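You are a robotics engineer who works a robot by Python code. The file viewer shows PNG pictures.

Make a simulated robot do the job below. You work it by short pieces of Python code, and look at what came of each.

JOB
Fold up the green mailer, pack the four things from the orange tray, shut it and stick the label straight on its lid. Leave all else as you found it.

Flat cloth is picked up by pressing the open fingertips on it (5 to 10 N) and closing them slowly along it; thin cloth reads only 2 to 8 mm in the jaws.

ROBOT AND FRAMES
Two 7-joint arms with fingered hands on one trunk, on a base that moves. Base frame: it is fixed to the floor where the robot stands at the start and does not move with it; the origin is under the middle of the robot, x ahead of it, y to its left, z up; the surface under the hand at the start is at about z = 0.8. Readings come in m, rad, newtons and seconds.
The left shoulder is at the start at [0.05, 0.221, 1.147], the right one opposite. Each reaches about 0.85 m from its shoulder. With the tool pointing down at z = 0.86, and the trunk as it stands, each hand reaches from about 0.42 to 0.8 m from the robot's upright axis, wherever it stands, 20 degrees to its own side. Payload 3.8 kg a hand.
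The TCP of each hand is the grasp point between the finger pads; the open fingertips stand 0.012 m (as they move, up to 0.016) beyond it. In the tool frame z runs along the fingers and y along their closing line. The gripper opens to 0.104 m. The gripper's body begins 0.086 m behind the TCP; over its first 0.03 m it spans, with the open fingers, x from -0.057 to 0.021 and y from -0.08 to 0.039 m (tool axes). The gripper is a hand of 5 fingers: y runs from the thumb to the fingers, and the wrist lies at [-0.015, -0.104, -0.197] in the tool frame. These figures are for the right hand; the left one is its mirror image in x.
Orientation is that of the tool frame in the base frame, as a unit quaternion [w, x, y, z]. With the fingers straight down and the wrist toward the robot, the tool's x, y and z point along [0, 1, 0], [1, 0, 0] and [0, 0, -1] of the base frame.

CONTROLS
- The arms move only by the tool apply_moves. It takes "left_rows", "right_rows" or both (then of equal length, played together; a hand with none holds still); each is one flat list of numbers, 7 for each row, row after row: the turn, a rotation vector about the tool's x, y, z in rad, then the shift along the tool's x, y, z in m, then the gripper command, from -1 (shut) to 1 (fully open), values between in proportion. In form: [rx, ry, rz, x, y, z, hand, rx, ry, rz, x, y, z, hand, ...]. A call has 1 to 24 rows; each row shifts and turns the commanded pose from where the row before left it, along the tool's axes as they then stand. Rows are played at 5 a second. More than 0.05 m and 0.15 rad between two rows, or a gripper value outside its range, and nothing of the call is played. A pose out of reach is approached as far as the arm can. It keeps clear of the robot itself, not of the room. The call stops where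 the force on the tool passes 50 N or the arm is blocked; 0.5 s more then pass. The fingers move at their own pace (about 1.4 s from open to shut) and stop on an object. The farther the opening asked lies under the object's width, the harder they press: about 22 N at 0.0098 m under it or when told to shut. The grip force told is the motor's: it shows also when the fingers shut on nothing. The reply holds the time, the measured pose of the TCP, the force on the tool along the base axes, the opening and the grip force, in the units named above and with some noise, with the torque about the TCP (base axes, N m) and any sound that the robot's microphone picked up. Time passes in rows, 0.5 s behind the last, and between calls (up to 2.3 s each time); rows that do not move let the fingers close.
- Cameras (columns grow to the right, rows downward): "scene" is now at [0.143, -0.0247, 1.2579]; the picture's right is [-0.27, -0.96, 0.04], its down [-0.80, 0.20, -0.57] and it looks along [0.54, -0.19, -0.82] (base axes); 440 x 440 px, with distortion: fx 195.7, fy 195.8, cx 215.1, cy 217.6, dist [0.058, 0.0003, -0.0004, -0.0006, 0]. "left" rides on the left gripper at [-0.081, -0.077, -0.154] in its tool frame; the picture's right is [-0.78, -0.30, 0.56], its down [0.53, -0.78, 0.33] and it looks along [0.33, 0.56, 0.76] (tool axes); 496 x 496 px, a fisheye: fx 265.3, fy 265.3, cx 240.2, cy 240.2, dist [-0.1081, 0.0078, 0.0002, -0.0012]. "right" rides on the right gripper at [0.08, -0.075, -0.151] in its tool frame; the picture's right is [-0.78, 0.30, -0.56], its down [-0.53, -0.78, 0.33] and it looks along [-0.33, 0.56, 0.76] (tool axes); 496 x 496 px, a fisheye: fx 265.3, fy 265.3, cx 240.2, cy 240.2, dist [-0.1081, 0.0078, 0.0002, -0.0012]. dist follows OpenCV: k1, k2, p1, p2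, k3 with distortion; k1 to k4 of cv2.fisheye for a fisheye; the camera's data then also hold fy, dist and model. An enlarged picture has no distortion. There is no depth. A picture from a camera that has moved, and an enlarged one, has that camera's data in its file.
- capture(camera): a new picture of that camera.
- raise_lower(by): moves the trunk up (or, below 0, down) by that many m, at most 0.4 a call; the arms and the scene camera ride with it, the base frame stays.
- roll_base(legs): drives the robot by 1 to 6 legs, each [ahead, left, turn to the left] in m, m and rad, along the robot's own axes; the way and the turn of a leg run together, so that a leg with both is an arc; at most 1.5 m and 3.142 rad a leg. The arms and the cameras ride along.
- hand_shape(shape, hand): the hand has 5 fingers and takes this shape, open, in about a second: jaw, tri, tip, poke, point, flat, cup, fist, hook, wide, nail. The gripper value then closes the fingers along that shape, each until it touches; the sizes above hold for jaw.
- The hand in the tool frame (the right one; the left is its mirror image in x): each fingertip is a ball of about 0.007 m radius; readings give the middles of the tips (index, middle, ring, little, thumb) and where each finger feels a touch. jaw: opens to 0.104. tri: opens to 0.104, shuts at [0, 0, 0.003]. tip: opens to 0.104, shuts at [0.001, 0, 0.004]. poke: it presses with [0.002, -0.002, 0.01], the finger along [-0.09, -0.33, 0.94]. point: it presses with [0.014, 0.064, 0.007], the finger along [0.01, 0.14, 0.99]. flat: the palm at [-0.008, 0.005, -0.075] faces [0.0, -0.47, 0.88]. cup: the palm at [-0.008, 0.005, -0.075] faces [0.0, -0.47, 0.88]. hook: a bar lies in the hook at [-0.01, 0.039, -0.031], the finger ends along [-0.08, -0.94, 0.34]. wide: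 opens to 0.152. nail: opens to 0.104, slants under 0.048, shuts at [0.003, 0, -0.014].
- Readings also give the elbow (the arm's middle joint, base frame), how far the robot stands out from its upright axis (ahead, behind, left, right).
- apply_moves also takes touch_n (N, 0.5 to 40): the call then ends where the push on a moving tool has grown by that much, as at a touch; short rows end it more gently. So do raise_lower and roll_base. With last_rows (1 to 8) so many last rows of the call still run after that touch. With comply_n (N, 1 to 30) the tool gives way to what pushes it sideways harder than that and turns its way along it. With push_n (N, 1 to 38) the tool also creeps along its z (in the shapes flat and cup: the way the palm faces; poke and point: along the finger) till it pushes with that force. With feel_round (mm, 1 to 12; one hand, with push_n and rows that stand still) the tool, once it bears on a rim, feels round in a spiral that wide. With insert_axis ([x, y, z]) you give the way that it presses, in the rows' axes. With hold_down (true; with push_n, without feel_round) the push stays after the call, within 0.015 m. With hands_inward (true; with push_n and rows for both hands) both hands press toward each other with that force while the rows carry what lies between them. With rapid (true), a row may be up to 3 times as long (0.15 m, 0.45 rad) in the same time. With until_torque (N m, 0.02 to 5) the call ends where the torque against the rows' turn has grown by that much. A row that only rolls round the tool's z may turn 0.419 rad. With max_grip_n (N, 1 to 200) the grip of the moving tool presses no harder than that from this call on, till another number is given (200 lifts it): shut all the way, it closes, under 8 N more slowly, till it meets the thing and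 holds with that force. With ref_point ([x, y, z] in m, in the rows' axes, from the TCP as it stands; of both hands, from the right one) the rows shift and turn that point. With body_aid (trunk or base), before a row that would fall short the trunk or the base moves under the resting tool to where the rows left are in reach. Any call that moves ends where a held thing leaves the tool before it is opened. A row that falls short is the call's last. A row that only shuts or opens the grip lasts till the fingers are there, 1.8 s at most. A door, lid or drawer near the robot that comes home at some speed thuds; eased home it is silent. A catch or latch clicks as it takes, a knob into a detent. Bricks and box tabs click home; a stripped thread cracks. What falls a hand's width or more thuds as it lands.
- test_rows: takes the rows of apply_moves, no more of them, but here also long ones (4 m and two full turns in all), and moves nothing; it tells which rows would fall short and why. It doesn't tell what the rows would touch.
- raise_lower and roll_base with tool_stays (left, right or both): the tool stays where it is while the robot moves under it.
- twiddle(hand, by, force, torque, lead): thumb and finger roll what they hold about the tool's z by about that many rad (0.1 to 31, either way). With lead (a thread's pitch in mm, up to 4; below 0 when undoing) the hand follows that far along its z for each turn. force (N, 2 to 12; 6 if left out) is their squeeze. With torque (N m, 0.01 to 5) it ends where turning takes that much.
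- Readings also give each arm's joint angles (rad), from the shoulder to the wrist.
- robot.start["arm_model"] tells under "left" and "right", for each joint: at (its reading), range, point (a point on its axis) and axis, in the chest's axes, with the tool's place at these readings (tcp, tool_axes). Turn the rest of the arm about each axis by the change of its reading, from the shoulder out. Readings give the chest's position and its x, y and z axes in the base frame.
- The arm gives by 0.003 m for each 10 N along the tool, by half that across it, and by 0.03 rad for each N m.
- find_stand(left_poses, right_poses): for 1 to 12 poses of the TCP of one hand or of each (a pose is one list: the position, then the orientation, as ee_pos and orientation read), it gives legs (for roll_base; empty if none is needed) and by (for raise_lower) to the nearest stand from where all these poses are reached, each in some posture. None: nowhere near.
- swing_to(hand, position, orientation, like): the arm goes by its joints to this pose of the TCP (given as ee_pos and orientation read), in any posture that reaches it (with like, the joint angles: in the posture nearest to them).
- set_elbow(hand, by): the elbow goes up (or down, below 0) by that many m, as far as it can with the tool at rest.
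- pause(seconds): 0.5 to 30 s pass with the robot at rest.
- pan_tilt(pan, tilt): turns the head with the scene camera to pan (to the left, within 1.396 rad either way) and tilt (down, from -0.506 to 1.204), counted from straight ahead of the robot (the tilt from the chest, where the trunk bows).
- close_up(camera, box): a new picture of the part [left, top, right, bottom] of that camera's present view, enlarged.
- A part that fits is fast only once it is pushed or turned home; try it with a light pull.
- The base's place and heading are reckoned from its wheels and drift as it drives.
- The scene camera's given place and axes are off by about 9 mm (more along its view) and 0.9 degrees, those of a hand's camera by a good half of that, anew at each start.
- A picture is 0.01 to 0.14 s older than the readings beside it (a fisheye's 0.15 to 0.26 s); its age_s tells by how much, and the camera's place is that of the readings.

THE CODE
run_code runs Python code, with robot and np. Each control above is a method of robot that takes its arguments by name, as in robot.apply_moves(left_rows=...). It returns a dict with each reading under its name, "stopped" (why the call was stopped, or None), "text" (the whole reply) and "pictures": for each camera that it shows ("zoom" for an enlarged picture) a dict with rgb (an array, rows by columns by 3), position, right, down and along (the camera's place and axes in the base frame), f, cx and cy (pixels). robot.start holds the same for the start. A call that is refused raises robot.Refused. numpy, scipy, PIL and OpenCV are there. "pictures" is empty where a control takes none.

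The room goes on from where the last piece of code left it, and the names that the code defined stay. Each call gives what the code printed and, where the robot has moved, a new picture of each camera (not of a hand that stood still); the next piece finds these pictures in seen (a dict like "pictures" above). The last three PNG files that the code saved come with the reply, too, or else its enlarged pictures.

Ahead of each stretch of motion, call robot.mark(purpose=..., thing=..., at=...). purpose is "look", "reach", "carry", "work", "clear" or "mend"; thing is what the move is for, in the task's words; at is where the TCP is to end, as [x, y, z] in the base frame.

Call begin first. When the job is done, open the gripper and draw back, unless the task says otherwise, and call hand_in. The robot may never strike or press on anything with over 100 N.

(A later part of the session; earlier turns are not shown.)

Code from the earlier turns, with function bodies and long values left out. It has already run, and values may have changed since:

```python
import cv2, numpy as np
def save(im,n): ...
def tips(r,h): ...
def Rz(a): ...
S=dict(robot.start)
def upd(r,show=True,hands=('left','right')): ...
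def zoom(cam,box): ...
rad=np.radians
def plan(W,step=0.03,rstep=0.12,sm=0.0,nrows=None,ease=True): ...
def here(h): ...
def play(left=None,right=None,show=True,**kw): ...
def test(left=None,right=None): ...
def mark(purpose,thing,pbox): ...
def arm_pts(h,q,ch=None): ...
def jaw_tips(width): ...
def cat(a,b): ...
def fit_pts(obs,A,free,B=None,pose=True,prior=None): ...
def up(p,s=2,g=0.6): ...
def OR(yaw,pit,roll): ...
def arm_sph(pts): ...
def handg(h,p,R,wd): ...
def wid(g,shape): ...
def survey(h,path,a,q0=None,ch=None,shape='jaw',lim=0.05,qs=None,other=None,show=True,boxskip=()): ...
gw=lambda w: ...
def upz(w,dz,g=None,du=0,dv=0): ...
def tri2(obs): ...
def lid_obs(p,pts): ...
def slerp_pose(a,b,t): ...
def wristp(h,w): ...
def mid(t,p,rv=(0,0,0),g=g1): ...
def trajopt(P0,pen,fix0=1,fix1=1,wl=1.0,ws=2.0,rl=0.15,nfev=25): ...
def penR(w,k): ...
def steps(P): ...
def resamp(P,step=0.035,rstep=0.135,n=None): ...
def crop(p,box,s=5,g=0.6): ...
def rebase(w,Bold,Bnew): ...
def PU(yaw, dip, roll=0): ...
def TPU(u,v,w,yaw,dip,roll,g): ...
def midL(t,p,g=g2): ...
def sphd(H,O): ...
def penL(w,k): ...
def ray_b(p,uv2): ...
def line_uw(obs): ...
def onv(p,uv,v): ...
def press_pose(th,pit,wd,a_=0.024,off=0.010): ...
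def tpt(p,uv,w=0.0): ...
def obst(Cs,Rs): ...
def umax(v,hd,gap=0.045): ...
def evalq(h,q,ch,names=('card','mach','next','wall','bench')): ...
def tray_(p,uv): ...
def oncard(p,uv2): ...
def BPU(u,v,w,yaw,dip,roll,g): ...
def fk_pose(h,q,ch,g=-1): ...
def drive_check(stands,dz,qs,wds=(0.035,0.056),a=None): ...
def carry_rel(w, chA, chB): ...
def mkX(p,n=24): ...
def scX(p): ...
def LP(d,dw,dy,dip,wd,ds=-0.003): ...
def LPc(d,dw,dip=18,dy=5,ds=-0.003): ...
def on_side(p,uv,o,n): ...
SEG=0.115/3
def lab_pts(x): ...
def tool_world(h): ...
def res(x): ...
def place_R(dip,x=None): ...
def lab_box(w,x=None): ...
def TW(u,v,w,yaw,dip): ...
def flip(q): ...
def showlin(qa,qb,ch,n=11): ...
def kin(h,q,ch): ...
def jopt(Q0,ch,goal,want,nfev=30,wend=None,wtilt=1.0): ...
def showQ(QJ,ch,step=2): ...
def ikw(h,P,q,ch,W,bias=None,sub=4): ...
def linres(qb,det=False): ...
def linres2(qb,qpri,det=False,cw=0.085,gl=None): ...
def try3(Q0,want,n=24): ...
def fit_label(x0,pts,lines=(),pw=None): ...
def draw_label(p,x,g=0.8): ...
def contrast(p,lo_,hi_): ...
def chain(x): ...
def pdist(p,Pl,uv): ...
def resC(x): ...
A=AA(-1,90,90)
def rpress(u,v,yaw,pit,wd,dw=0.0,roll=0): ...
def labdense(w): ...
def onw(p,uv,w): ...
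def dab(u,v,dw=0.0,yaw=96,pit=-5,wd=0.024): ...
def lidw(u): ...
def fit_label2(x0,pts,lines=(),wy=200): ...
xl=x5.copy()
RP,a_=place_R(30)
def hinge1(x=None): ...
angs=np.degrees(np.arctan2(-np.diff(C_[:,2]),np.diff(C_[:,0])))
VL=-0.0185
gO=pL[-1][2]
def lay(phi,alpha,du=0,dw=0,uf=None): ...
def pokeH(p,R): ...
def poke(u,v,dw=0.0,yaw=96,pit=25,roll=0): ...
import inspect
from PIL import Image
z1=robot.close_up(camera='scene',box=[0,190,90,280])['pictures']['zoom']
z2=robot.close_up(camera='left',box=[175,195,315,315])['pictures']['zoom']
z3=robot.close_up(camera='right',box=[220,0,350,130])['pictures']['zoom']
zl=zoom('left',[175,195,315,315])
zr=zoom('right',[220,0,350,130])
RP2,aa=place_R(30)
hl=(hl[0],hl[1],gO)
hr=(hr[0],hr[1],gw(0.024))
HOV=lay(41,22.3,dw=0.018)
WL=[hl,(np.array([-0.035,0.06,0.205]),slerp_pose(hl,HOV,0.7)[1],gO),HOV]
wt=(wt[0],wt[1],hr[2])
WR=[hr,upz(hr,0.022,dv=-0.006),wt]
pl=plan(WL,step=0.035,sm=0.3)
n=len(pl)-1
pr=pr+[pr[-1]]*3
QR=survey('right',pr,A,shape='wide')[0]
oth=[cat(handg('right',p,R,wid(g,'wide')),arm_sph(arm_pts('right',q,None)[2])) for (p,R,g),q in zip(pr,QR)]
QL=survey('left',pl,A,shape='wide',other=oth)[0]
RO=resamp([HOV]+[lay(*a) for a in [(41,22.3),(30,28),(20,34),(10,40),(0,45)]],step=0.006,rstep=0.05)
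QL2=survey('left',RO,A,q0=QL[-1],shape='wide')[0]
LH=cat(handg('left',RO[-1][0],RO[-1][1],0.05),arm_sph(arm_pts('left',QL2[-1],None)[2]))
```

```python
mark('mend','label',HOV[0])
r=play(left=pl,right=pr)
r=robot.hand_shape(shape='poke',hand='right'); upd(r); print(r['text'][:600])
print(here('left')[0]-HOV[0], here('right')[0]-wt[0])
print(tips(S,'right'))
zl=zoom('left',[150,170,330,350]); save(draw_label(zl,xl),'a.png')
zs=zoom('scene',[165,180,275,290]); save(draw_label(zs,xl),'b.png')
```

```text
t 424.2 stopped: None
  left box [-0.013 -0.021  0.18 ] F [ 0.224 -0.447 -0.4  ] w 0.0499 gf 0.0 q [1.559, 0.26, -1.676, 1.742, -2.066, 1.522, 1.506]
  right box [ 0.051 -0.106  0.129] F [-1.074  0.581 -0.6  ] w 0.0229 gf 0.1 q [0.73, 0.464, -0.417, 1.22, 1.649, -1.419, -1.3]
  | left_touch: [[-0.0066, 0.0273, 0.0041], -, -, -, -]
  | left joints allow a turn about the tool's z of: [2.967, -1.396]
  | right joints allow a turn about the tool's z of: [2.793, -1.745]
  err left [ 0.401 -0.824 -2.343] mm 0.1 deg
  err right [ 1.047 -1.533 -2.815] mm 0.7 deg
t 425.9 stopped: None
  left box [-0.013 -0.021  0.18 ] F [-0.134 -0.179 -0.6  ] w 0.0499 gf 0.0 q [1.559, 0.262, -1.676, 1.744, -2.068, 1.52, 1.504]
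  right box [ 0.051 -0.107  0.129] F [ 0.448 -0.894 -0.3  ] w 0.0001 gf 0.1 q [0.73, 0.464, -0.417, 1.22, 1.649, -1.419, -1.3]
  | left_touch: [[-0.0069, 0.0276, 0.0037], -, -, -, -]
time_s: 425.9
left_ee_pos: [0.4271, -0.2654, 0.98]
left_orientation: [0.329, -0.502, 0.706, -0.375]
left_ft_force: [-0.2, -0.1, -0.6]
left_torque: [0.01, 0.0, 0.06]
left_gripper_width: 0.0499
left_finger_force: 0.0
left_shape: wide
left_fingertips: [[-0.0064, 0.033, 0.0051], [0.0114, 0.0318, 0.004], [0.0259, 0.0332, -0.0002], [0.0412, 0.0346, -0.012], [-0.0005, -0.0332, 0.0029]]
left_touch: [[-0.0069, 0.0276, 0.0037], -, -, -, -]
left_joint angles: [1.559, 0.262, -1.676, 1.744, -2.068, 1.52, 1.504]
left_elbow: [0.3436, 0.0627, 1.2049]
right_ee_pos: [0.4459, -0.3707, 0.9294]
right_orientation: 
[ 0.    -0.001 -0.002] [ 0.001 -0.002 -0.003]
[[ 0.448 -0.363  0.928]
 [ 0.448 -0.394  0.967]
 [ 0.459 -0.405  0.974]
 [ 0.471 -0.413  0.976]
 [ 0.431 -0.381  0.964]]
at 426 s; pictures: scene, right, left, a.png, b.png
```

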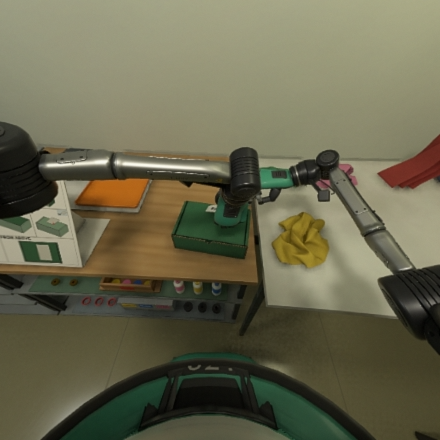

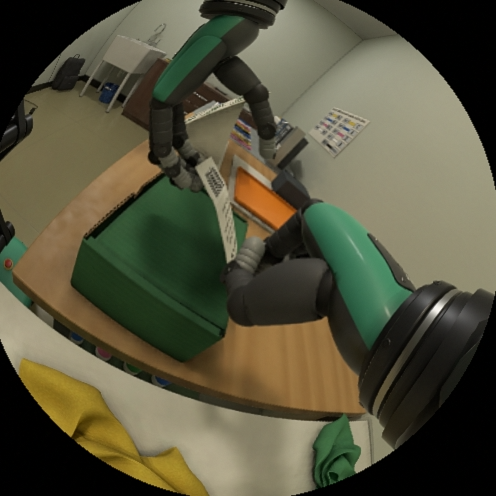

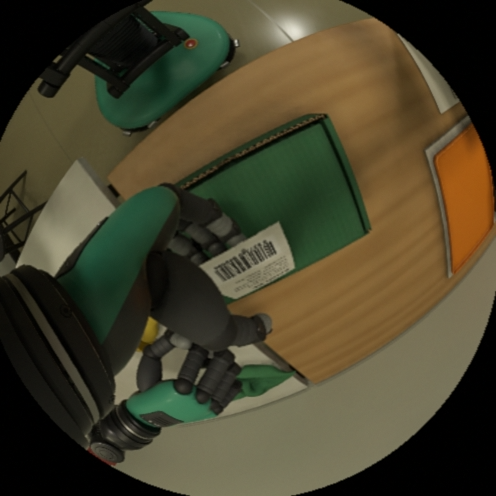

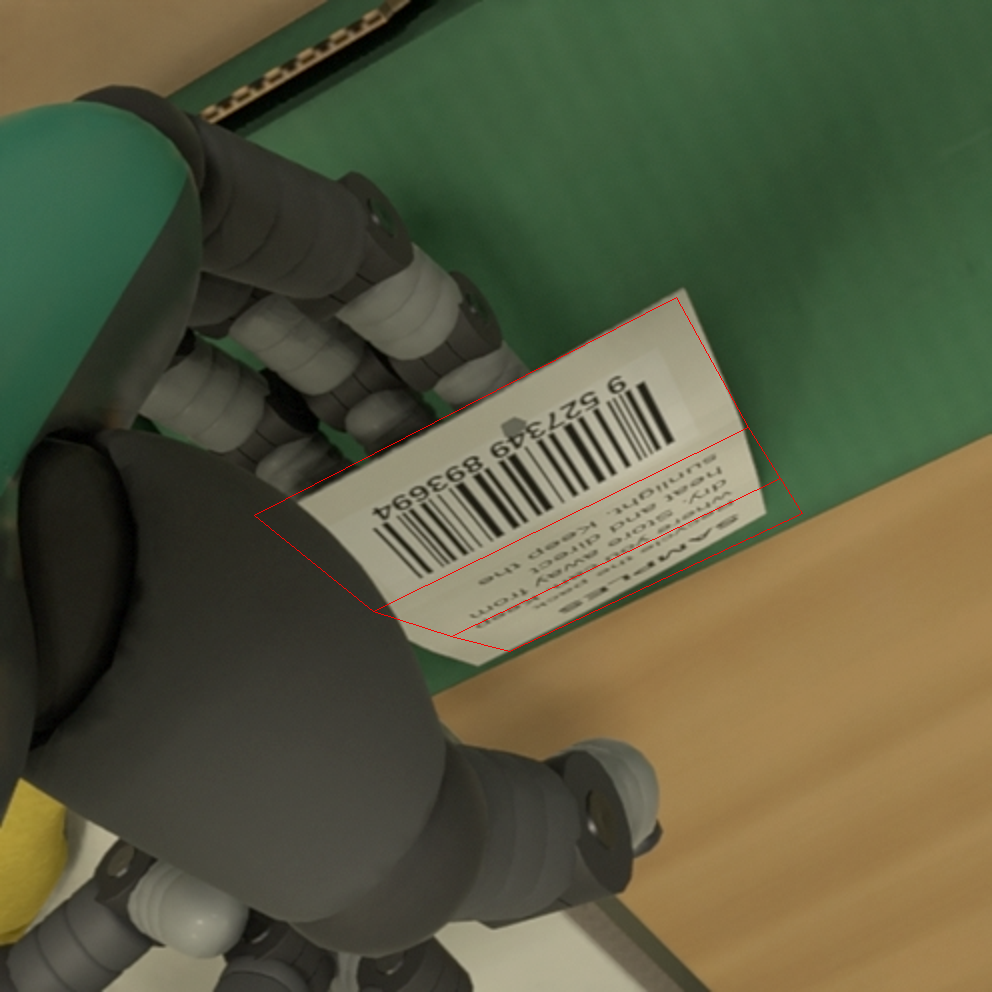

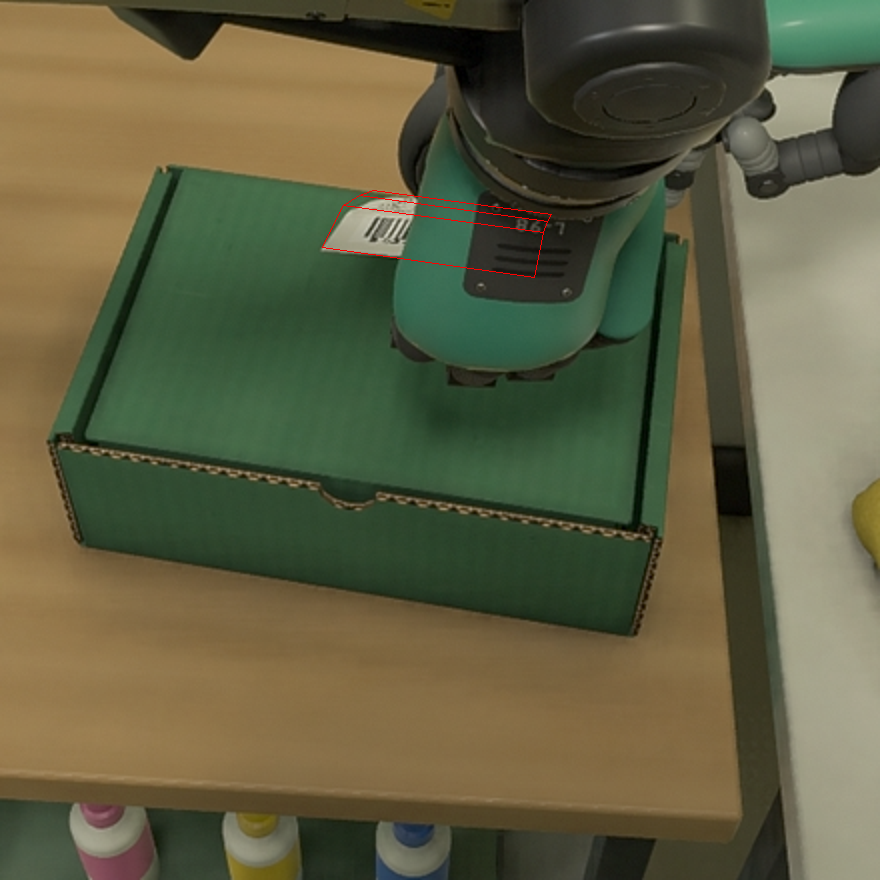

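```python
zl=zoom('left',[175,195,315,315]); save(draw_label(zl,xl),'a.png')
zr=zoom('right',[145,140,275,270]); save(draw_label(zr,xl),'b.png')
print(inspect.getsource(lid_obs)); 
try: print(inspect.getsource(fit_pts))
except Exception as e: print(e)
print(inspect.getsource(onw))
```

```text
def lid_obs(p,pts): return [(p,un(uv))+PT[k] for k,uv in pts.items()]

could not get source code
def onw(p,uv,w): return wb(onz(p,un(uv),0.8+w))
at 426 s; pictures: a.png, b.png
```

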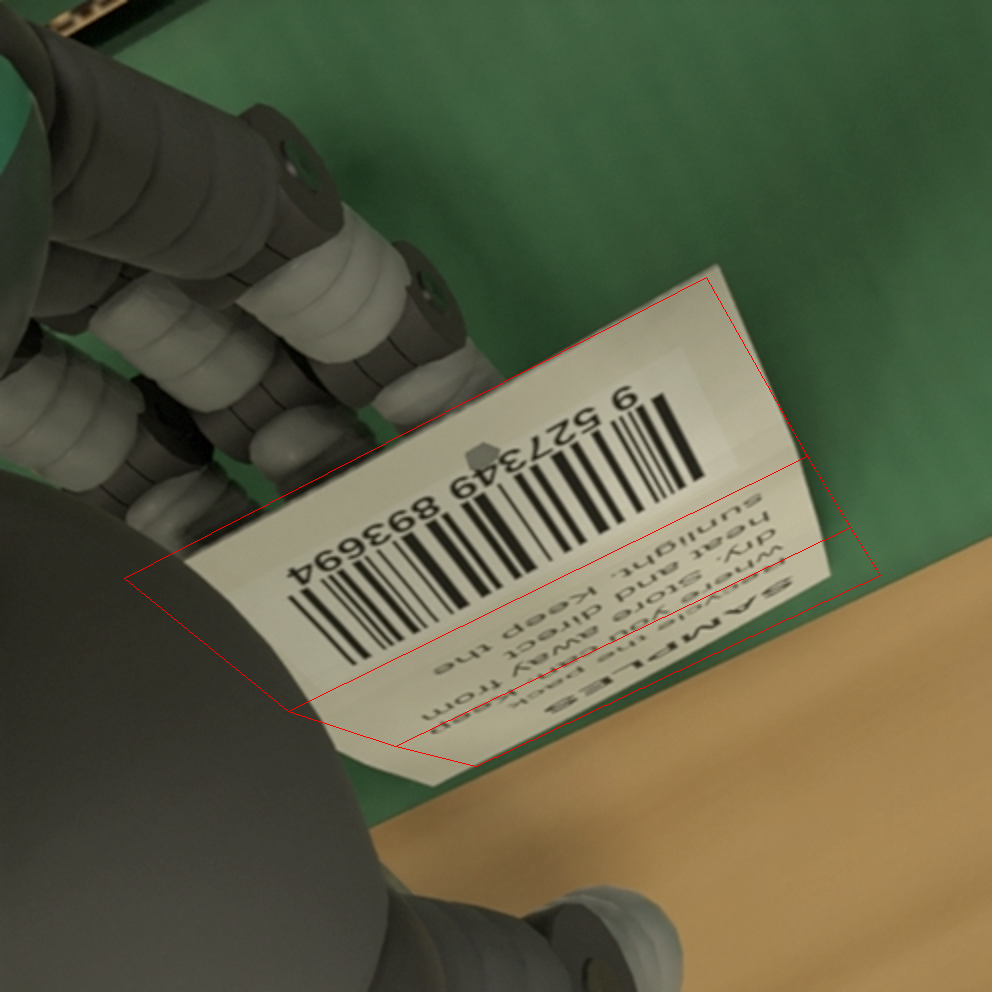

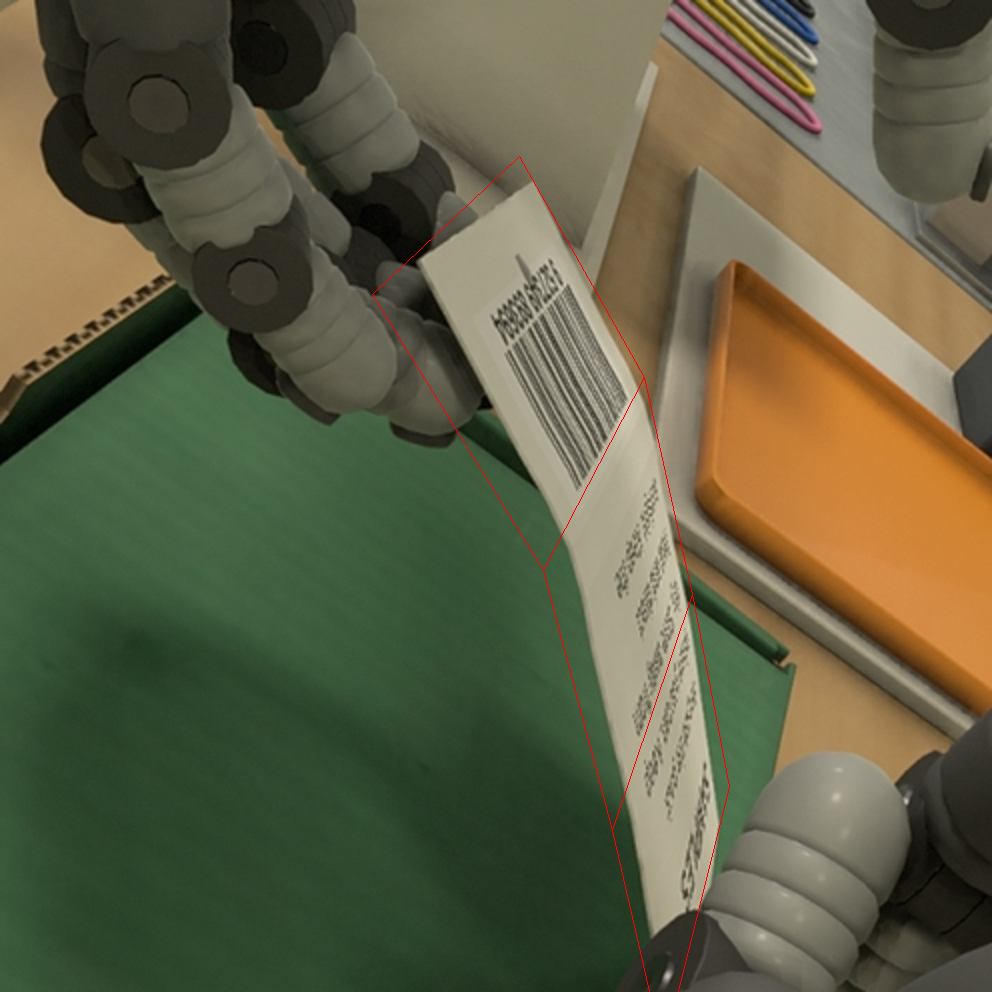

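```python
pts=[(zl,'L0',(718,265),1),(zl,'L3',(831,575),1),(zl,'R3',(434,786),1),(zr,'R0',(419,260),0.3),(zr,'L0',(533,182),0.3),(zr,'R1',(568,545),0.3),(zr,'L1',(643,395),0.2)]
lines=[(zl,'L0','R0',(187,560)),(zl,'L0','L1',(780,407)),(zl,'R2','R3',(380,766)),(zl,'L2','L3',(820,530))]
x6=fit_label2(xl,pts,lines)
save(draw_label(zl,x6),'a.png'); save(draw_label(zr,x6),'b.png')
hl=here('left'); L,Rr=lab_box(hl,x6); print(L.round(4)); print(Rr.round(4))
print(place_R(30,x6)[1])
zb=zoom('left',[150,90,400,340]); save(up(zb,2,0.8),'c.png')
```

```text
[-0.005  0.028 -0.004] [15.7 -3.8 -9.3 13.2 12. ] [ 0.2  0.3 -0.1 -0.   0.2 -0.  -0.8 -0.1 -0.8 -0.2  0.  -0.2 -0.1  0.1  0.2  0.1 -0.  -0.1 -0.2]
[[-0.03   0.02   0.154]
 [ 0.005  0.018  0.14 ]
 [ 0.033  0.015  0.114]
 [ 0.061  0.011  0.088]]
[[-0.032 -0.055  0.162]
 [ 0.003 -0.057  0.148]
 [ 0.031 -0.061  0.122]
 [ 0.059 -0.064  0.096]]
[18.194 13.264]
at 426 s; pictures: a.png, b.png, c.png
```

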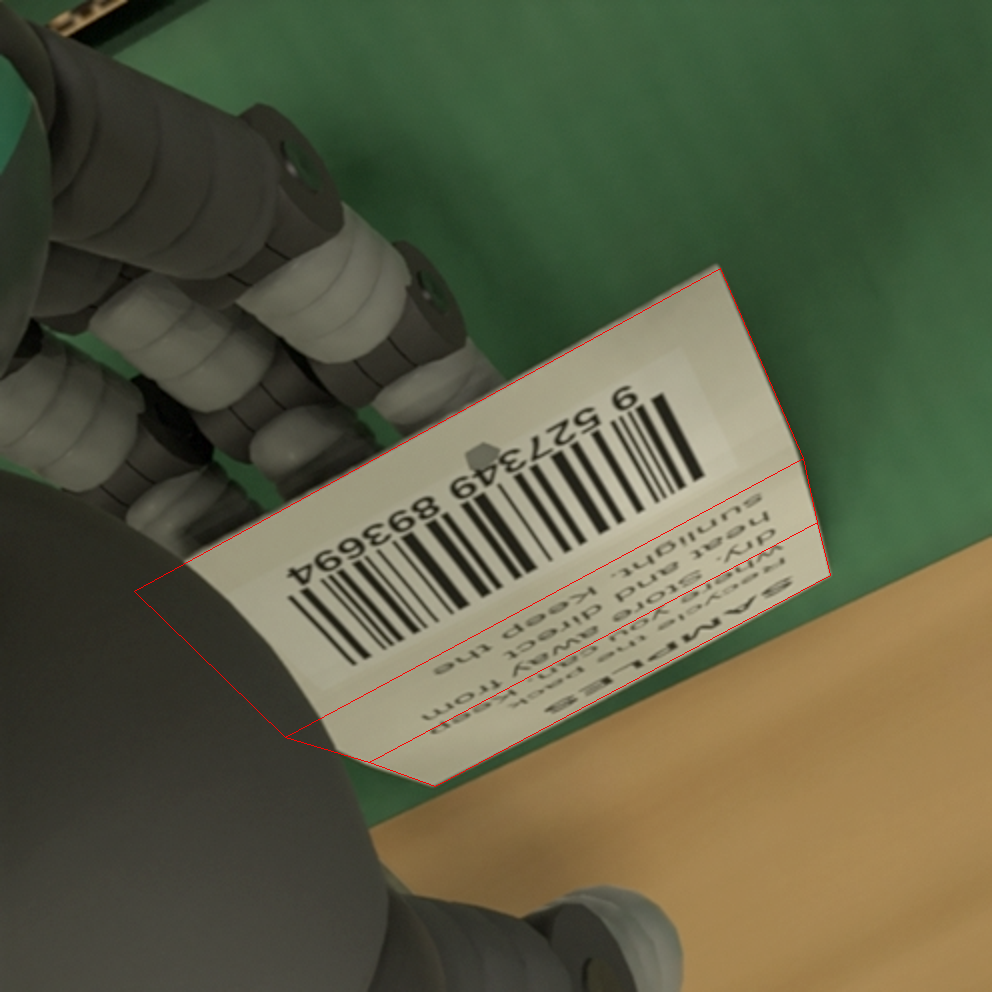

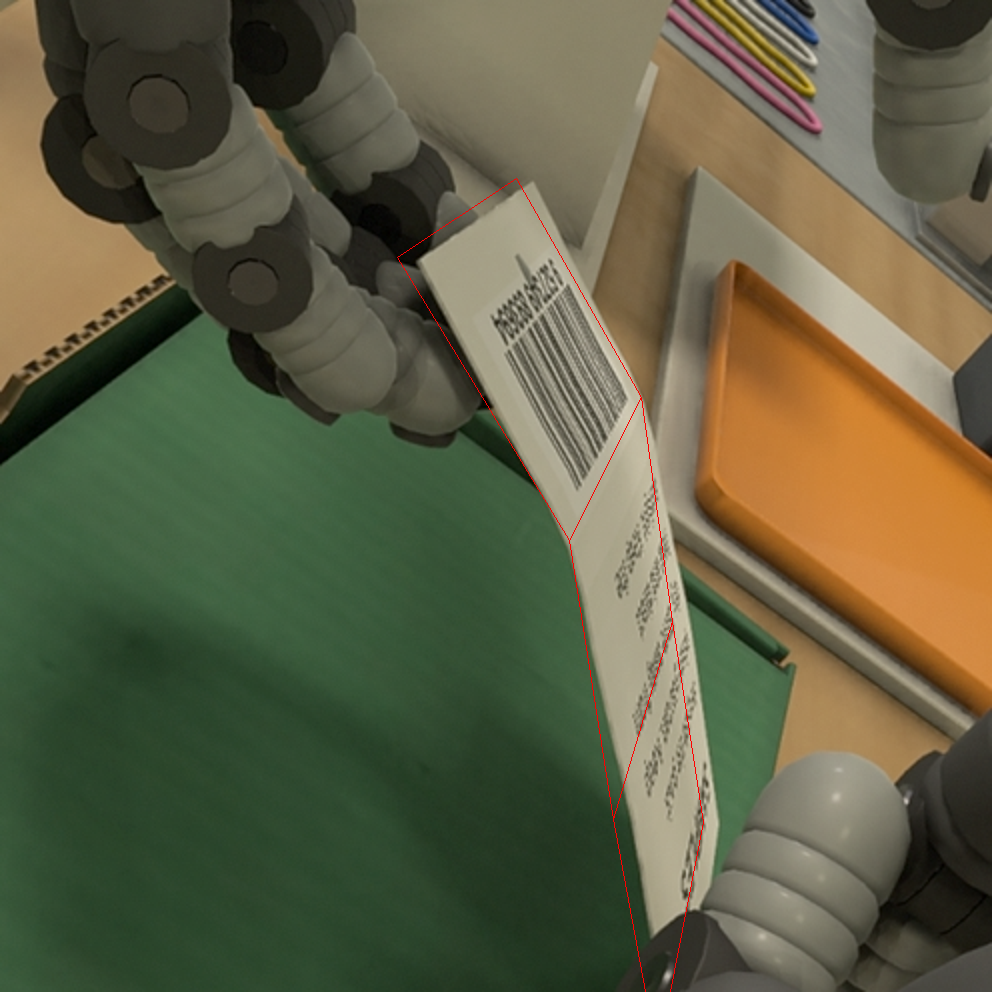

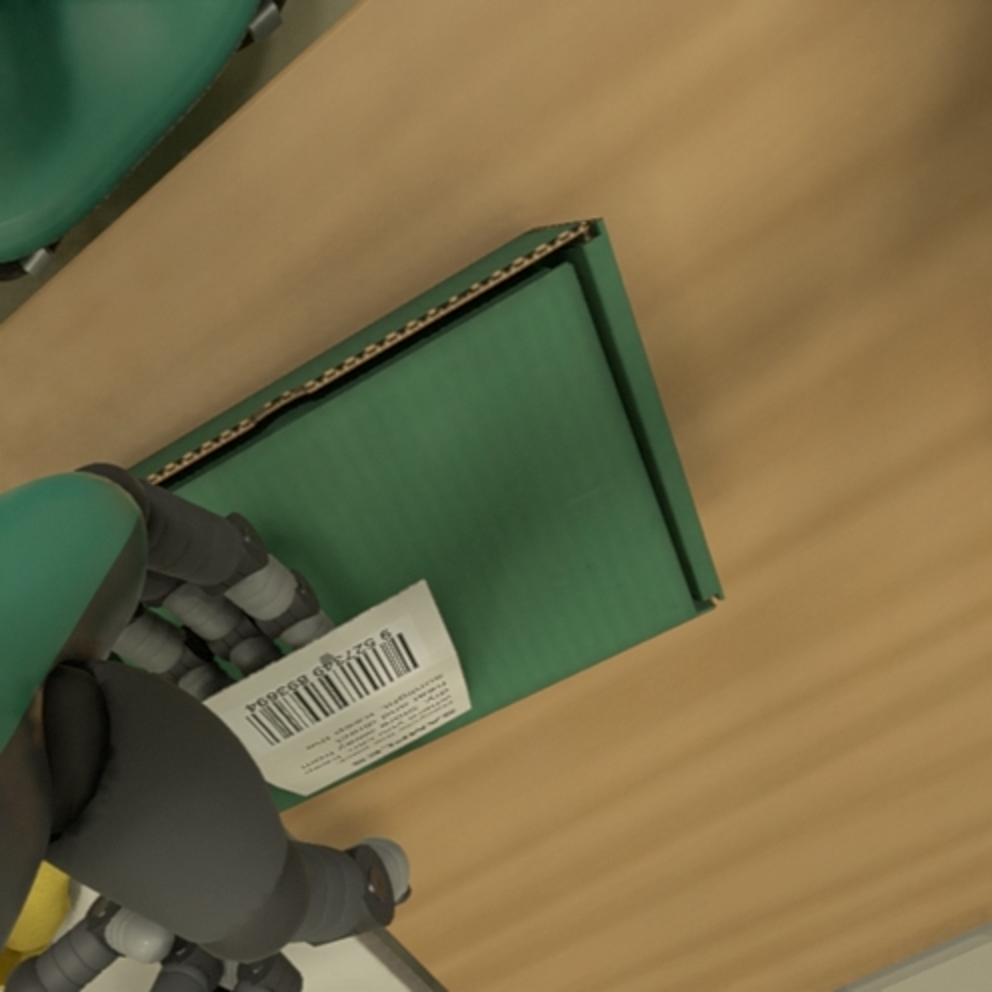

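```python
def ang2(a,b): d=b-a; return np.degrees(np.arctan2(d[1],d[0]))
LLc=onw(zb,(570,262),lidw(-0.069)); HLc=onw(zb,(697,617),lidw(0.077)); B1=onw(zb,(283,812),lidw(0.077)); F1=onw(zb,(180,487),lidw(-0.069))
print(LLc.round(4),HLc.round(4),B1.round(4),F1.round(4)); print('left edge',ang2(LLc,HLc),'back',ang2(B1,HLc)-90,'front',ang2(F1,LLc)-90)
xl=x6; RP,aa=place_R(30)
L,Rr=lab_box((np.zeros(3),RP,gO)); C=(L+Rr)/2; angs=np.degrees(np.arctan2(-np.diff(C[:,2]),np.diff(C[:,0]))); print(angs,(L-Rr)[0])
T0=lay(43,angs[0],dw=0.004); print(T0[0])
hl=here('left'); hl=(hl[0],hl[1],gO)
p1=resamp([hl,lay(43,angs[0],dw=0.012),T0],step=0.006,rstep=0.04)
seq=[(43,angs[0]),(32,27),(21,34),(10,41),(0,46)]
RO=resamp([T0]+[lay(*a) for a in seq],step=0.007,rstep=0.05)
RH=pokeH(*here('right')[:2])
survey('left',p1+RO[1:],A,shape='wide',other=RH)
for w in p1:
    L,Rr=lab_box(w); print(w[0].round(4),L[3].round(4),Rr[3].round(4))
w=RO[-1]; print((np.array(S['left_fingertips'])@w[1].T+w[0]).round(4))
```

```text
[-0.069  0.107  0.072] [0.076 0.107 0.076] [ 0.076 -0.086  0.076] [-0.07  -0.043  0.072]
left edge -0.11470916523615267 back -0.09548385203552812 front -0.2771596027174752
[23.066 45.571 44.392] [ 0.     0.076 -0.   ]
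[-0.011 -0.024  0.169]
  n 15 ikerr 0.2 margins [1.4  0.43 0.84 0.77 0.79 0.35 1.5 ] qend [ 1.46  0.03 -1.67  1.25 -1.79  1.66  1.17] elbow [-0.166  0.088  0.379]
    lid:ring 4@15 tuck:ring 8@15 fw:middle 13@15 wR:little 37@15 iR:little 38@15 sR:little 38@15 efR:little 44@15 oR:little 44@15
[-0.013 -0.021  0.18 ] [0.061 0.011 0.088] [ 0.059 -0.064  0.096]
[-0.013 -0.022  0.179] [0.06  0.014 0.087] [ 0.059 -0.062  0.093]
[-0.012 -0.023  0.178] [0.06  0.016 0.087] [ 0.059 -0.06   0.09 ]
[-0.011 -0.024  0.177] [0.059 0.018 0.087] [ 0.059 -0.058  0.088]
[-0.011 -0.024  0.174] [0.059 0.019 0.084] [ 0.059 -0.057  0.084]
[-0.011 -0.024  0.169] [0.059 0.019 0.079] [ 0.059 -0.057  0.079]
[[-0.041 -0.014  0.093]
 [-0.039 -0.032  0.09 ]
 [-0.041 -0.047  0.089]
 [-0.047 -0.064  0.093]
 [ 0.012 -0.025  0.131]]
at 426 s; pictures: none, as the robot has not moved
```

```python
mark('carry','label',T0[0])
r=play(left=p1)
zl=zoom('left',[175,195,315,315]); save(draw_label(zl,xl),'a.png')
zr=zoom('right',[135,150,275,290]); save(draw_label(zr,xl),'b.png')
```

```text
t 427.4 stopped: None
  left box [-0.011 -0.025  0.17 ] F [0.626 0.09  0.1  ] w 0.0499 gf 0.2 q [1.559, 0.166, -1.717, 1.648, -2.065, 1.592, 1.499]
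  right box [ 0.051 -0.106  0.129] F [-0.134 -0.179  0.2  ] w 0.0001 gf 0.0 q [0.73, 0.464, -0.417, 1.218, 1.648, -1.419, -1.3]
  | left_touch: [[-0.0068, 0.027, 0.0042], -, -, -, -]
  | left joints allow a turn about the tool's z of: [2.967, -1.396]
  err left [ 0.293 -0.759  1.389] mm 0.3 deg
at 428 s; pictures: scene, left, a.png, b.png
```

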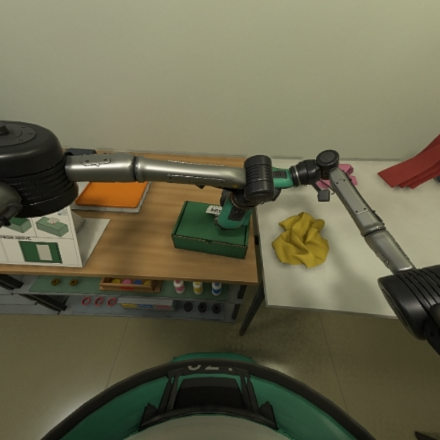

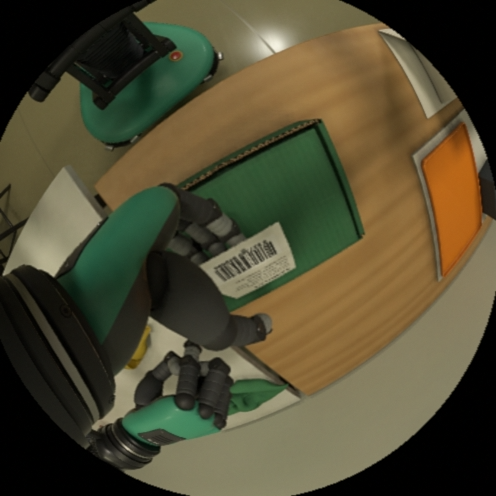

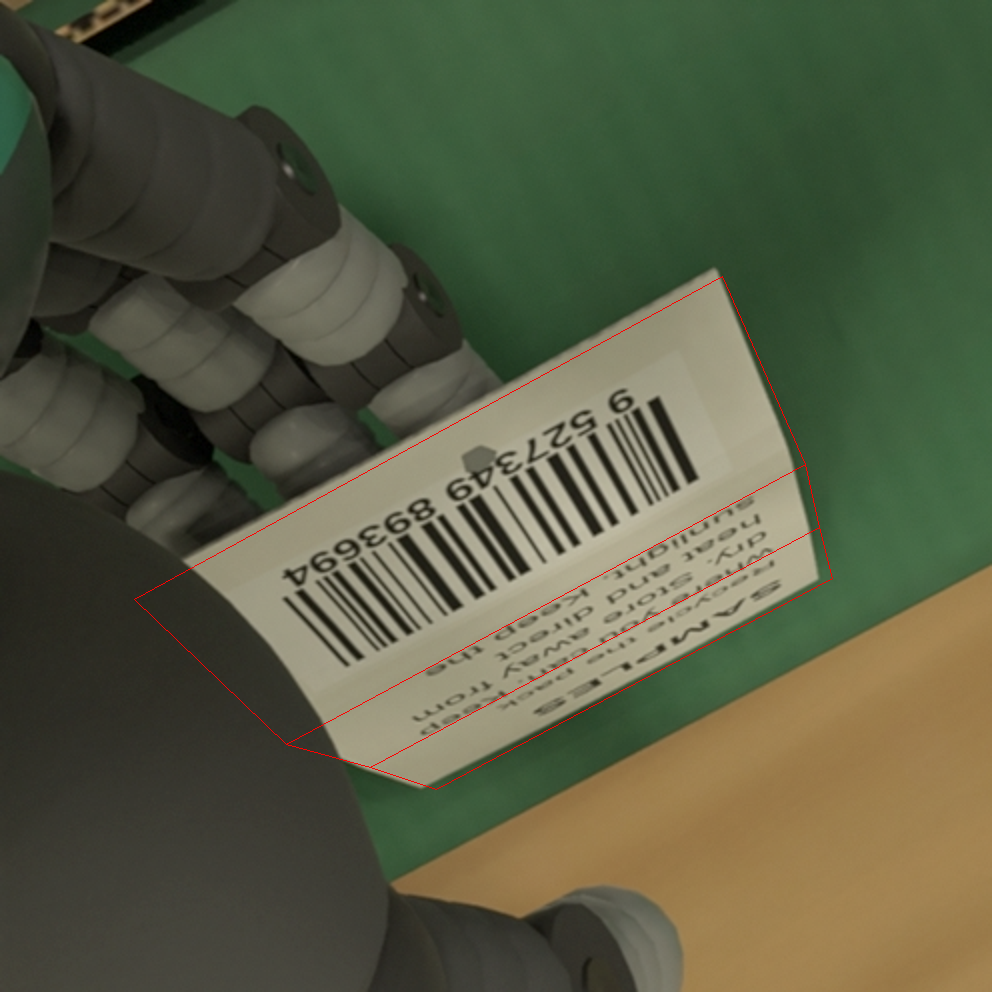

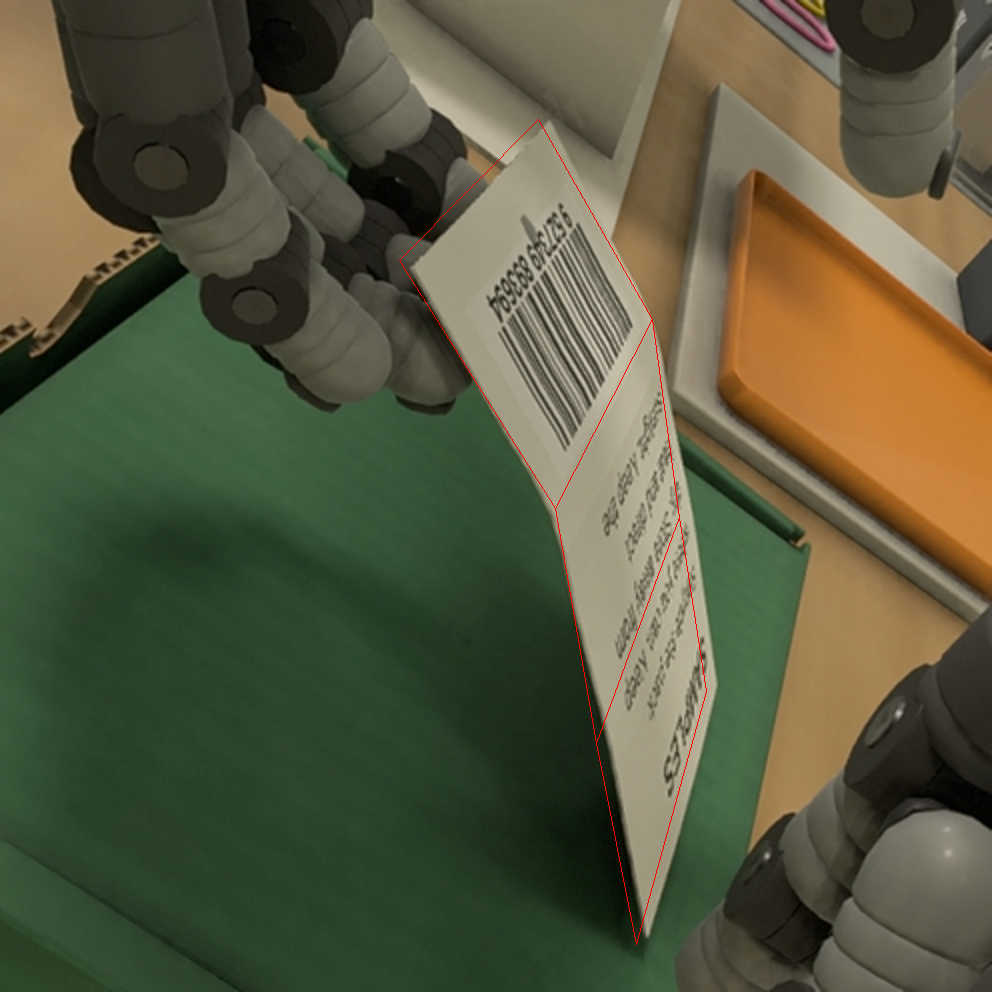

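```python
pts=[(zl,'L0',(716,268),1),(zl,'L3',(819,579),1),(zl,'R3',(423,787),1),(zr,'R0',(412,269),0.3),(zr,'L0',(549,121),0.3),(zr,'R1',(556,511),0.3),(zr,'L1',(655,322),0.2),(zr,'R3',(647,937),0.3),(zr,'L3',(717,686),0.3)]
lines=[(zl,'L0','R0',(187,559)),(zl,'L0','L1',(775,410)),(zl,'L2','L3',(808,530))]
x7=fit_label2(xl,pts,lines)
hl=here('left'); L,Rr=lab_box(hl,x7); print(L.round(4)); print(Rr.round(4)); print('skew',ang2(Rr[3],L[3])-90, place_R(30,x7)[1], aa)
Ba=onw(zl,(392,882),lidw(0.077)); Bb=onw(zl,(990,565),lidw(0.077)); print(Ba,Bb,ang2(Ba,Bb)-90)
for w_ in (0.077,0.080):
    a=onw(zl,(423,787),w_); b=onw(zl,(819,579),w_); print(w_,a.round(4),b.round(4),ang2(a,b)-90,np.linalg.norm(a-b))
    a=onw(zr,(647,937),w_); b=onw(zr,(717,686),w_); print(' r',a.round(4),b.round(4),ang2(a,b)-90,np.linalg.norm(a-b))
Ba=onw(zr,(750,850),lidw(0.077)); Bb=onw(zr,(803,570),lidw(0.077)); print(Ba,Bb,ang2(Ba,Bb)-90)
```

```text
[-0.004  0.029 -0.004] [ 16.4  -3.8 -11.7  19.4   7.8] [ 0.1  0.5  0.5 -0.1  0.1  0.4 -0.9 -0.5 -0.8 -0.   0.  -0.4  0.  -0.1 -0.9  0.2 -0.9  0.3  0.1  0.2 -0.2 -0.4]
[[-0.03   0.018  0.149]
 [ 0.006  0.018  0.135]
 [ 0.03   0.018  0.105]
 [ 0.059  0.017  0.081]]
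[[-0.031 -0.058  0.149]
 [ 0.005 -0.058  0.136]
 [ 0.029 -0.058  0.106]
 [ 0.058 -0.059  0.081]]
skew -0.4996755000267825 [18.934 13.743] [18.194 13.264]
[ 0.076 -0.074  0.076] [0.076 0.044 0.076] -0.005494610227955832
0.077 [ 0.061 -0.06   0.077] [0.061 0.017 0.077] -0.46445643893029853 0.07670491512580219
 r [ 0.063 -0.05   0.077] [0.064 0.029 0.077] -0.3283071748212194 0.07895395161956816
0.08 [ 0.059 -0.059  0.08 ] [0.059 0.017 0.08 ] -0.4644564389302843 0.07578726322388016
 r [ 0.062 -0.054  0.08 ] [0.062 0.024 0.08 ] -0.328307174821191 0.07753832463772564
[ 0.079 -0.011  0.076] [0.078 0.1   0.076] 0.5780821970132877
at 428 s; pictures: none, as the robot has not moved
```

```python
xl=x7; RP,aa=place_R(30)
L,Rr=lab_box((np.zeros(3),RP,gO)); C=(L+Rr)/2; angs=np.degrees(np.arctan2(-np.diff(C[:,2]),np.diff(C[:,0]))); print(angs)
hl=here('left'); hl=(hl[0],hl[1],gO)
seq=[(44,angs[0],0,0.001),(33,26),(22,33),(11,40),(0,45,0,0.0005)]
RO=resamp([hl]+[lay(*a) for a in seq],step=0.005,rstep=0.04)
survey('left',RO,A,shape='wide',other=RH)
print([w[0].round(3) for w in RO[:4]])
mark('carry','label',RO[-1][0])
r=play(left=RO,touch_n=4)
zl=zoom('left',[175,195,345,365]); save(up(zl,2,0.8),'a.png')
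zr=zoom('right',[125,160,275,310]); save(up(zr,2,0.8),'b.png')
```

```text
[20.778 51.93  40.376]
  n 13 ikerr 0.2 margins [1.41 0.41 0.84 0.88 0.8  0.33 1.5 ] qend [ 1.46  0.01 -1.67  1.21 -1.78  1.68  1.15] elbow [-0.166  0.083  0.378]
    lid:ring 4@13 tuck:ring 9@13 fw:middle 13@13 wR:little 37@13 iR:little 38@13 sR:little 39@13 efR:little 44@13 oR:little 44@13
[array([-0.011, -0.025,  0.17 ]), array([-0.01 , -0.024,  0.166]), array([-0.012, -0.024,  0.161]), array([-0.015, -0.024,  0.157])]
t 431.5 stopped: None
  left box [-0.016 -0.022  0.113] F [-0.135  0.492 -0.4  ] w 0.0493 gf 0.0 q [1.457, 0.024, -1.667, 1.227, -1.777, 1.684, 1.152]
  right box [ 0.051 -0.107  0.129] F [0.849 0.537 0.1  ] w 0.0001 gf 0.0 q [0.73, 0.464, -0.417, 1.218, 1.648, -1.419, -1.3]
  | left_touch: [[-0.0076, 0.0255, 0.0029], -, -, -, -]
  | left joints allow a turn about the tool's z of: [3.491, -2.094]
  err left [-0.624  1.319 -0.255] mm 0.2 deg
at 432 s; pictures: scene, left, a.png, b.png
```

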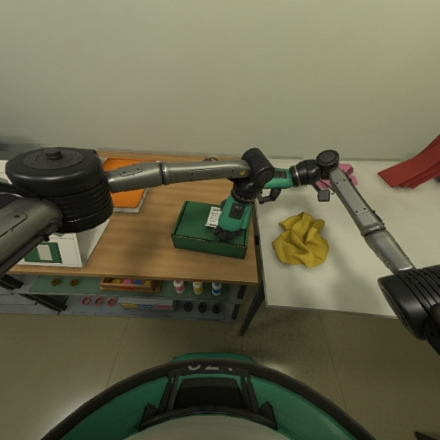

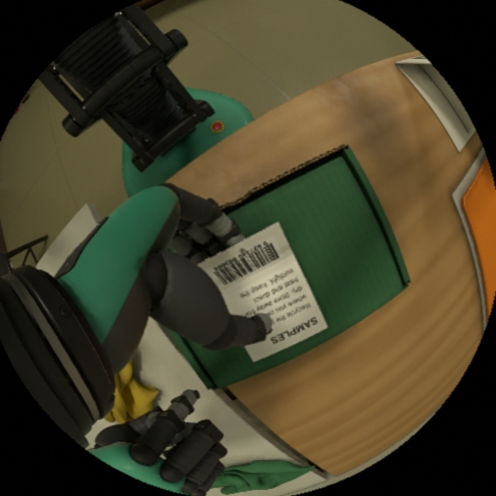

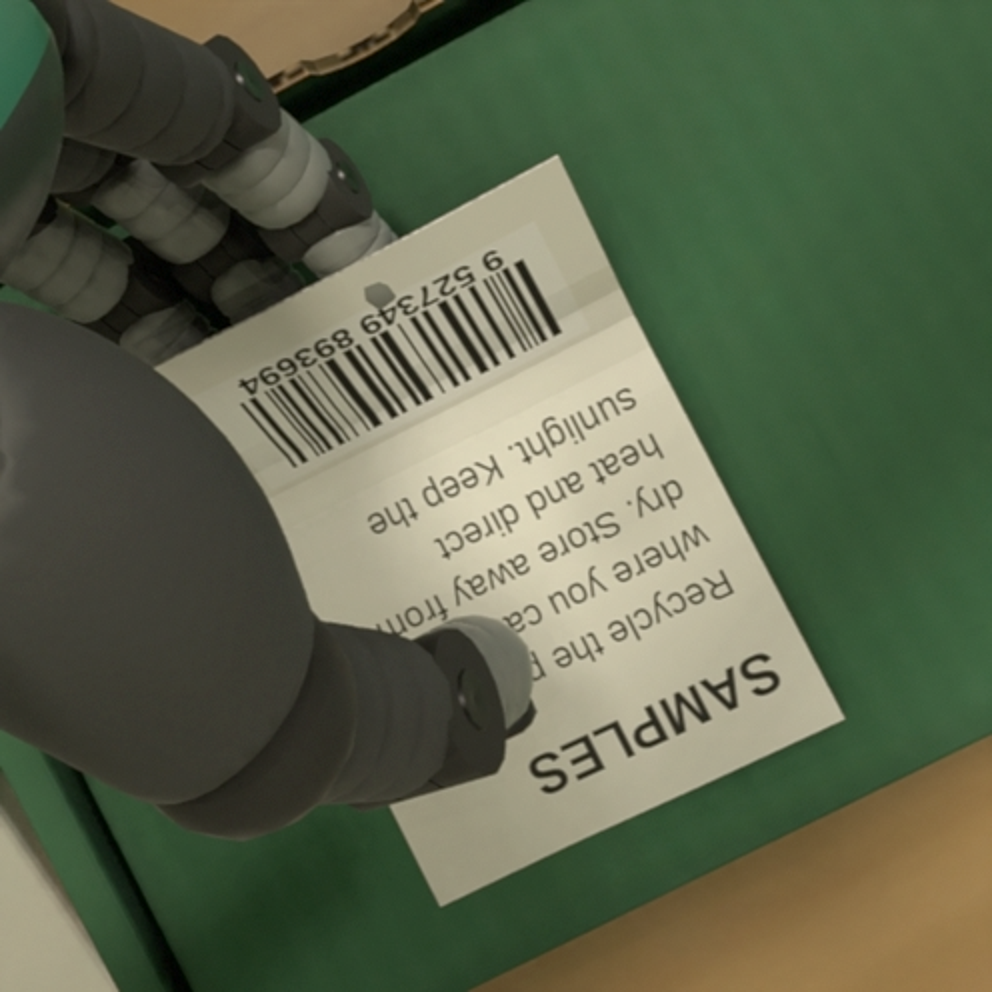

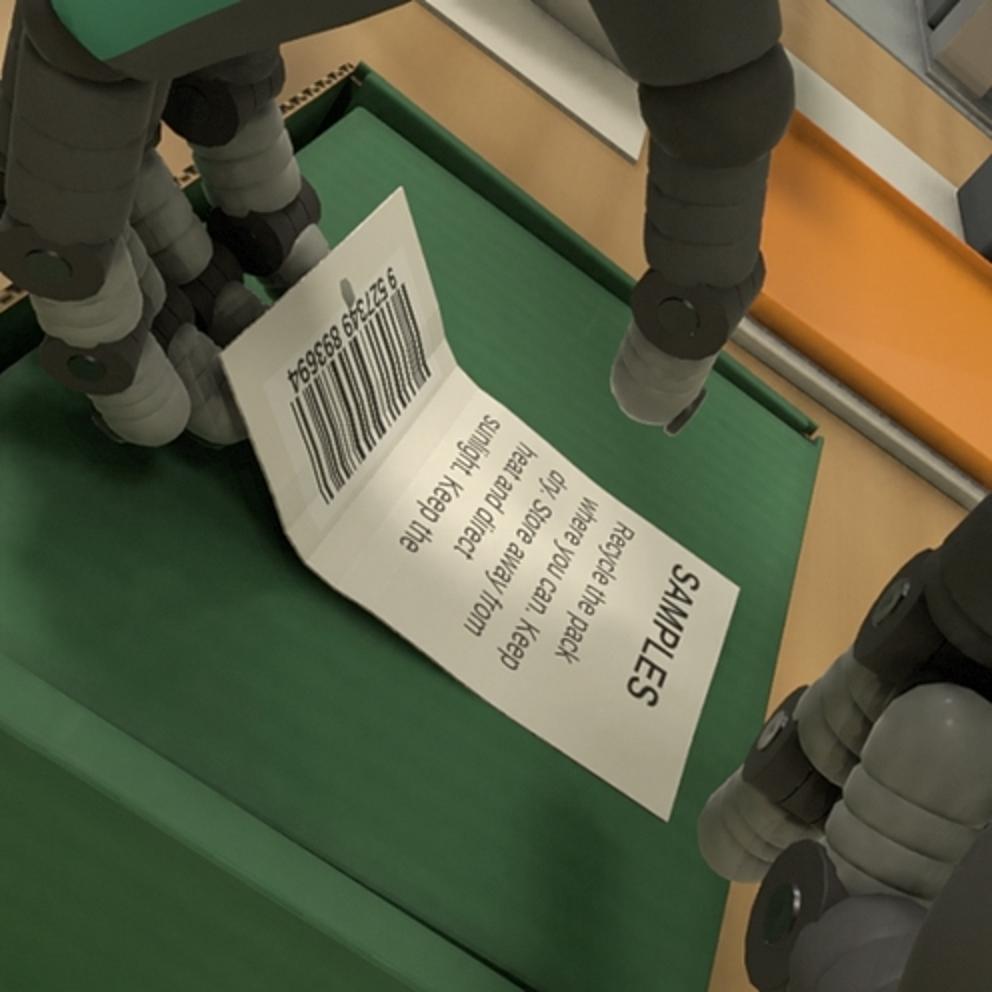

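```python
for nm,z,R3,L3,Ba,Bb,Lm in (('left',zl,(441,906),(845,718),(472,990),(990,734),(735,511)),('right',zr,(668,821),(740,588),(768,706),(819,446),(570,472))):
    a=onw(z,R3,0.0775); b=onw(z,L3,0.0775); c=onw(z,Ba,lidw(0.077)); d=onw(z,Bb,lidw(0.077))
    print(nm,a.round(4),b.round(4),'far edge',round(ang2(a,b)-90,2),'width',np.linalg.norm(a-b).round(4),'back edge',c.round(4),d.round(4),round(ang2(c,d)-90,2),'side',round(ang2(onw(z,Lm,0.0775),b),2))
print('h1',tri2(zl,(625,295),zr,(455,362)) if 0 else '')
print(S['right_fingertips'])
hl=here('left'); LH=cat(handg('left',hl[0],hl[1],0.05),arm_sph(arm_pts('left',np.array(S['left_joint angles']),None)[2]))
def clr(w):
    H=pokeH(w[0],w[1]); d=np.linalg.norm(H[0][:,None]-LH[0][None],axis=-1)-H[1][:,None]-LH[1][None]; i,j=np.unravel_index(d.argmin(),d.shape); return round(d.min()*1000,1),str(H[2][i]),str(LH[2][j])
for roll in (-30,-20,-10,0,10,20):
    print(roll,[ (u,clr(poke(u,VL,0,roll=roll))[0]) for u in (0.042,0.03,0.012)], (OR(96,25,roll)[:,2]).round(2))
```

```text
left [ 0.06  -0.056  0.077] [0.062 0.02  0.077] far edge -1.74 width 0.0757 back edge [ 0.076 -0.058  0.076] [0.076 0.04  0.076] -0.17 side -0.64
right [ 0.064 -0.056  0.077] [0.066 0.022 0.077] far edge -1.62 width 0.0784 back edge [ 0.079 -0.007  0.076] [0.079 0.109 0.076] 0.33 side 4.64
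h1 
[[0.0034, -0.0017, 0.0036], [-0.0093, -0.0029, -0.0477], [-0.0249, -0.0067, -0.0552], [-0.0368, -0.0081, -0.062], [0.0064, -0.0039, -0.0415]]
-30 [(0.042, np.float64(-13.4)), (0.03, np.float64(-19.8)), (0.012, np.float64(-19.1))] [ 0.46  0.42 -0.78]
-20 [(0.042, np.float64(-15.9)), (0.03, np.float64(-14.2)), (0.012, np.float64(-16.8))] [ 0.3   0.43 -0.85]
-10 [(0.042, np.float64(-5.3)), (0.03, np.float64(-16.2)), (0.012, np.float64(-14.7))] [ 0.13  0.43 -0.89]
0 [(0.042, np.float64(5.8)), (0.03, np.float64(-5.8)), (0.012, np.float64(-18.4))] [-0.04  0.42 -0.91]
10 [(0.042, np.float64(16.0)), (0.03, np.float64(4.3)), (0.012, np.float64(-11.9))] [-0.22  0.4  -0.89]
20 [(0.042, np.float64(24.8)), (0.03, np.float64(14.0)), (0.012, np.float64(-2.3))] [-0.38  0.36 -0.85]
at 432 s; pictures: none, as the robot has not moved
```

```python
CT=np.array([0.0034,-0.0017,0.0036])
def poke(u,v,dw=0.0,yaw=96,pit=25,roll=10):
    R=OR(yaw,pit,roll)
    return (np.array([u,v,lidw(u)+0.002+0.007+dw])-R@CT,R,1.0)
hl=here('left'); hl=(hl[0],hl[1],gO); hr=here('right'); hr=(hr[0],hr[1],1.0)
c0=np.array([0.061,-0.018,0]); Rc=Rz(rad(1.5)); l2=(c0+Rc@(hl[0]-c0),Rc@hl[1],gO)
WR=[hr,poke(0.044,VL-0.01,0.022),poke(0.042,VL+0.022,0.012),poke(0.042,VL+0.025,0.002)]
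pr=plan(WR,step=0.024,sm=0.3); n=len(pr)
pl=[slerp_pose(hl,l2,min(1,k/2)) for k in range(n)]
print(n,steps(pr).max(0),[clr(w)[0] for w in pr], poke(0.042,VL)[1]@np.array([-0.09,-0.33,0.94]))
print(test(left=pl,right=pr)['text'][:60])
Q=survey('right',pr,A,shape='wide')[0]
def lowest(w):
    H=pokeH(w[0],w[1]); m=H[2]!='index'; return (H[0][m][:,2]-H[1][m]).min()
print([round(lowest(w),3) for w in pr])
```

```text
8 [0.02  0.043] [np.float64(52.3), np.float64(45.3), np.float64(28.8), np.float64(16.2), np.float64(12.3), np.float64(18.2), np.float64(24.8), np.float64(20.7)] [-0.085  0.09  -0.993]
TEST 7 rows: every row is in reach
left fingertips at the last pose, as now bent (base frame): [[0.402, -0.25, 0.895], [0.398, -0.264, 0.89], [0.39, -0.278, 0.889], [0.376, -0.291, 0.893], [0.448, -0.281, 0.93]]
right fingertips at the last pose, as now bent (base frame): [[0.489, -0.267, 0.888], [0.501, -0.294, 0.929], [0.515, -0.306, 0.932], [0.526, -0.313, 0.936], [0.486, -0.288, 0.926]]
every row is in reach
left fingertips at the last pose, as n
  n 7 ikerr 0.0 margins [1.88 0.55 2.02 0.69 1.22 0.56 1.62] qend [ 0.94  0.15 -0.55  0.73  1.6  -1.4  -1.38] elbow [-0.166 -0.364  0.266]
    lid:thumb -8@7 wR:thumb 3@5 iR:thumb 5@5 sR:thumb 6@5 oR:thumb 8@4 ebR:thumb 11@5 bw:thumb 13@6 yellow:thumb 48@0
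[np.float64(0.13), np.float64(0.127), np.float64(0.123), np.float64(0.118), np.float64(0.113), np.float64(0.107), np.float64(0.096), np.float64(0.09)]
at 432 s; pictures: scene
```

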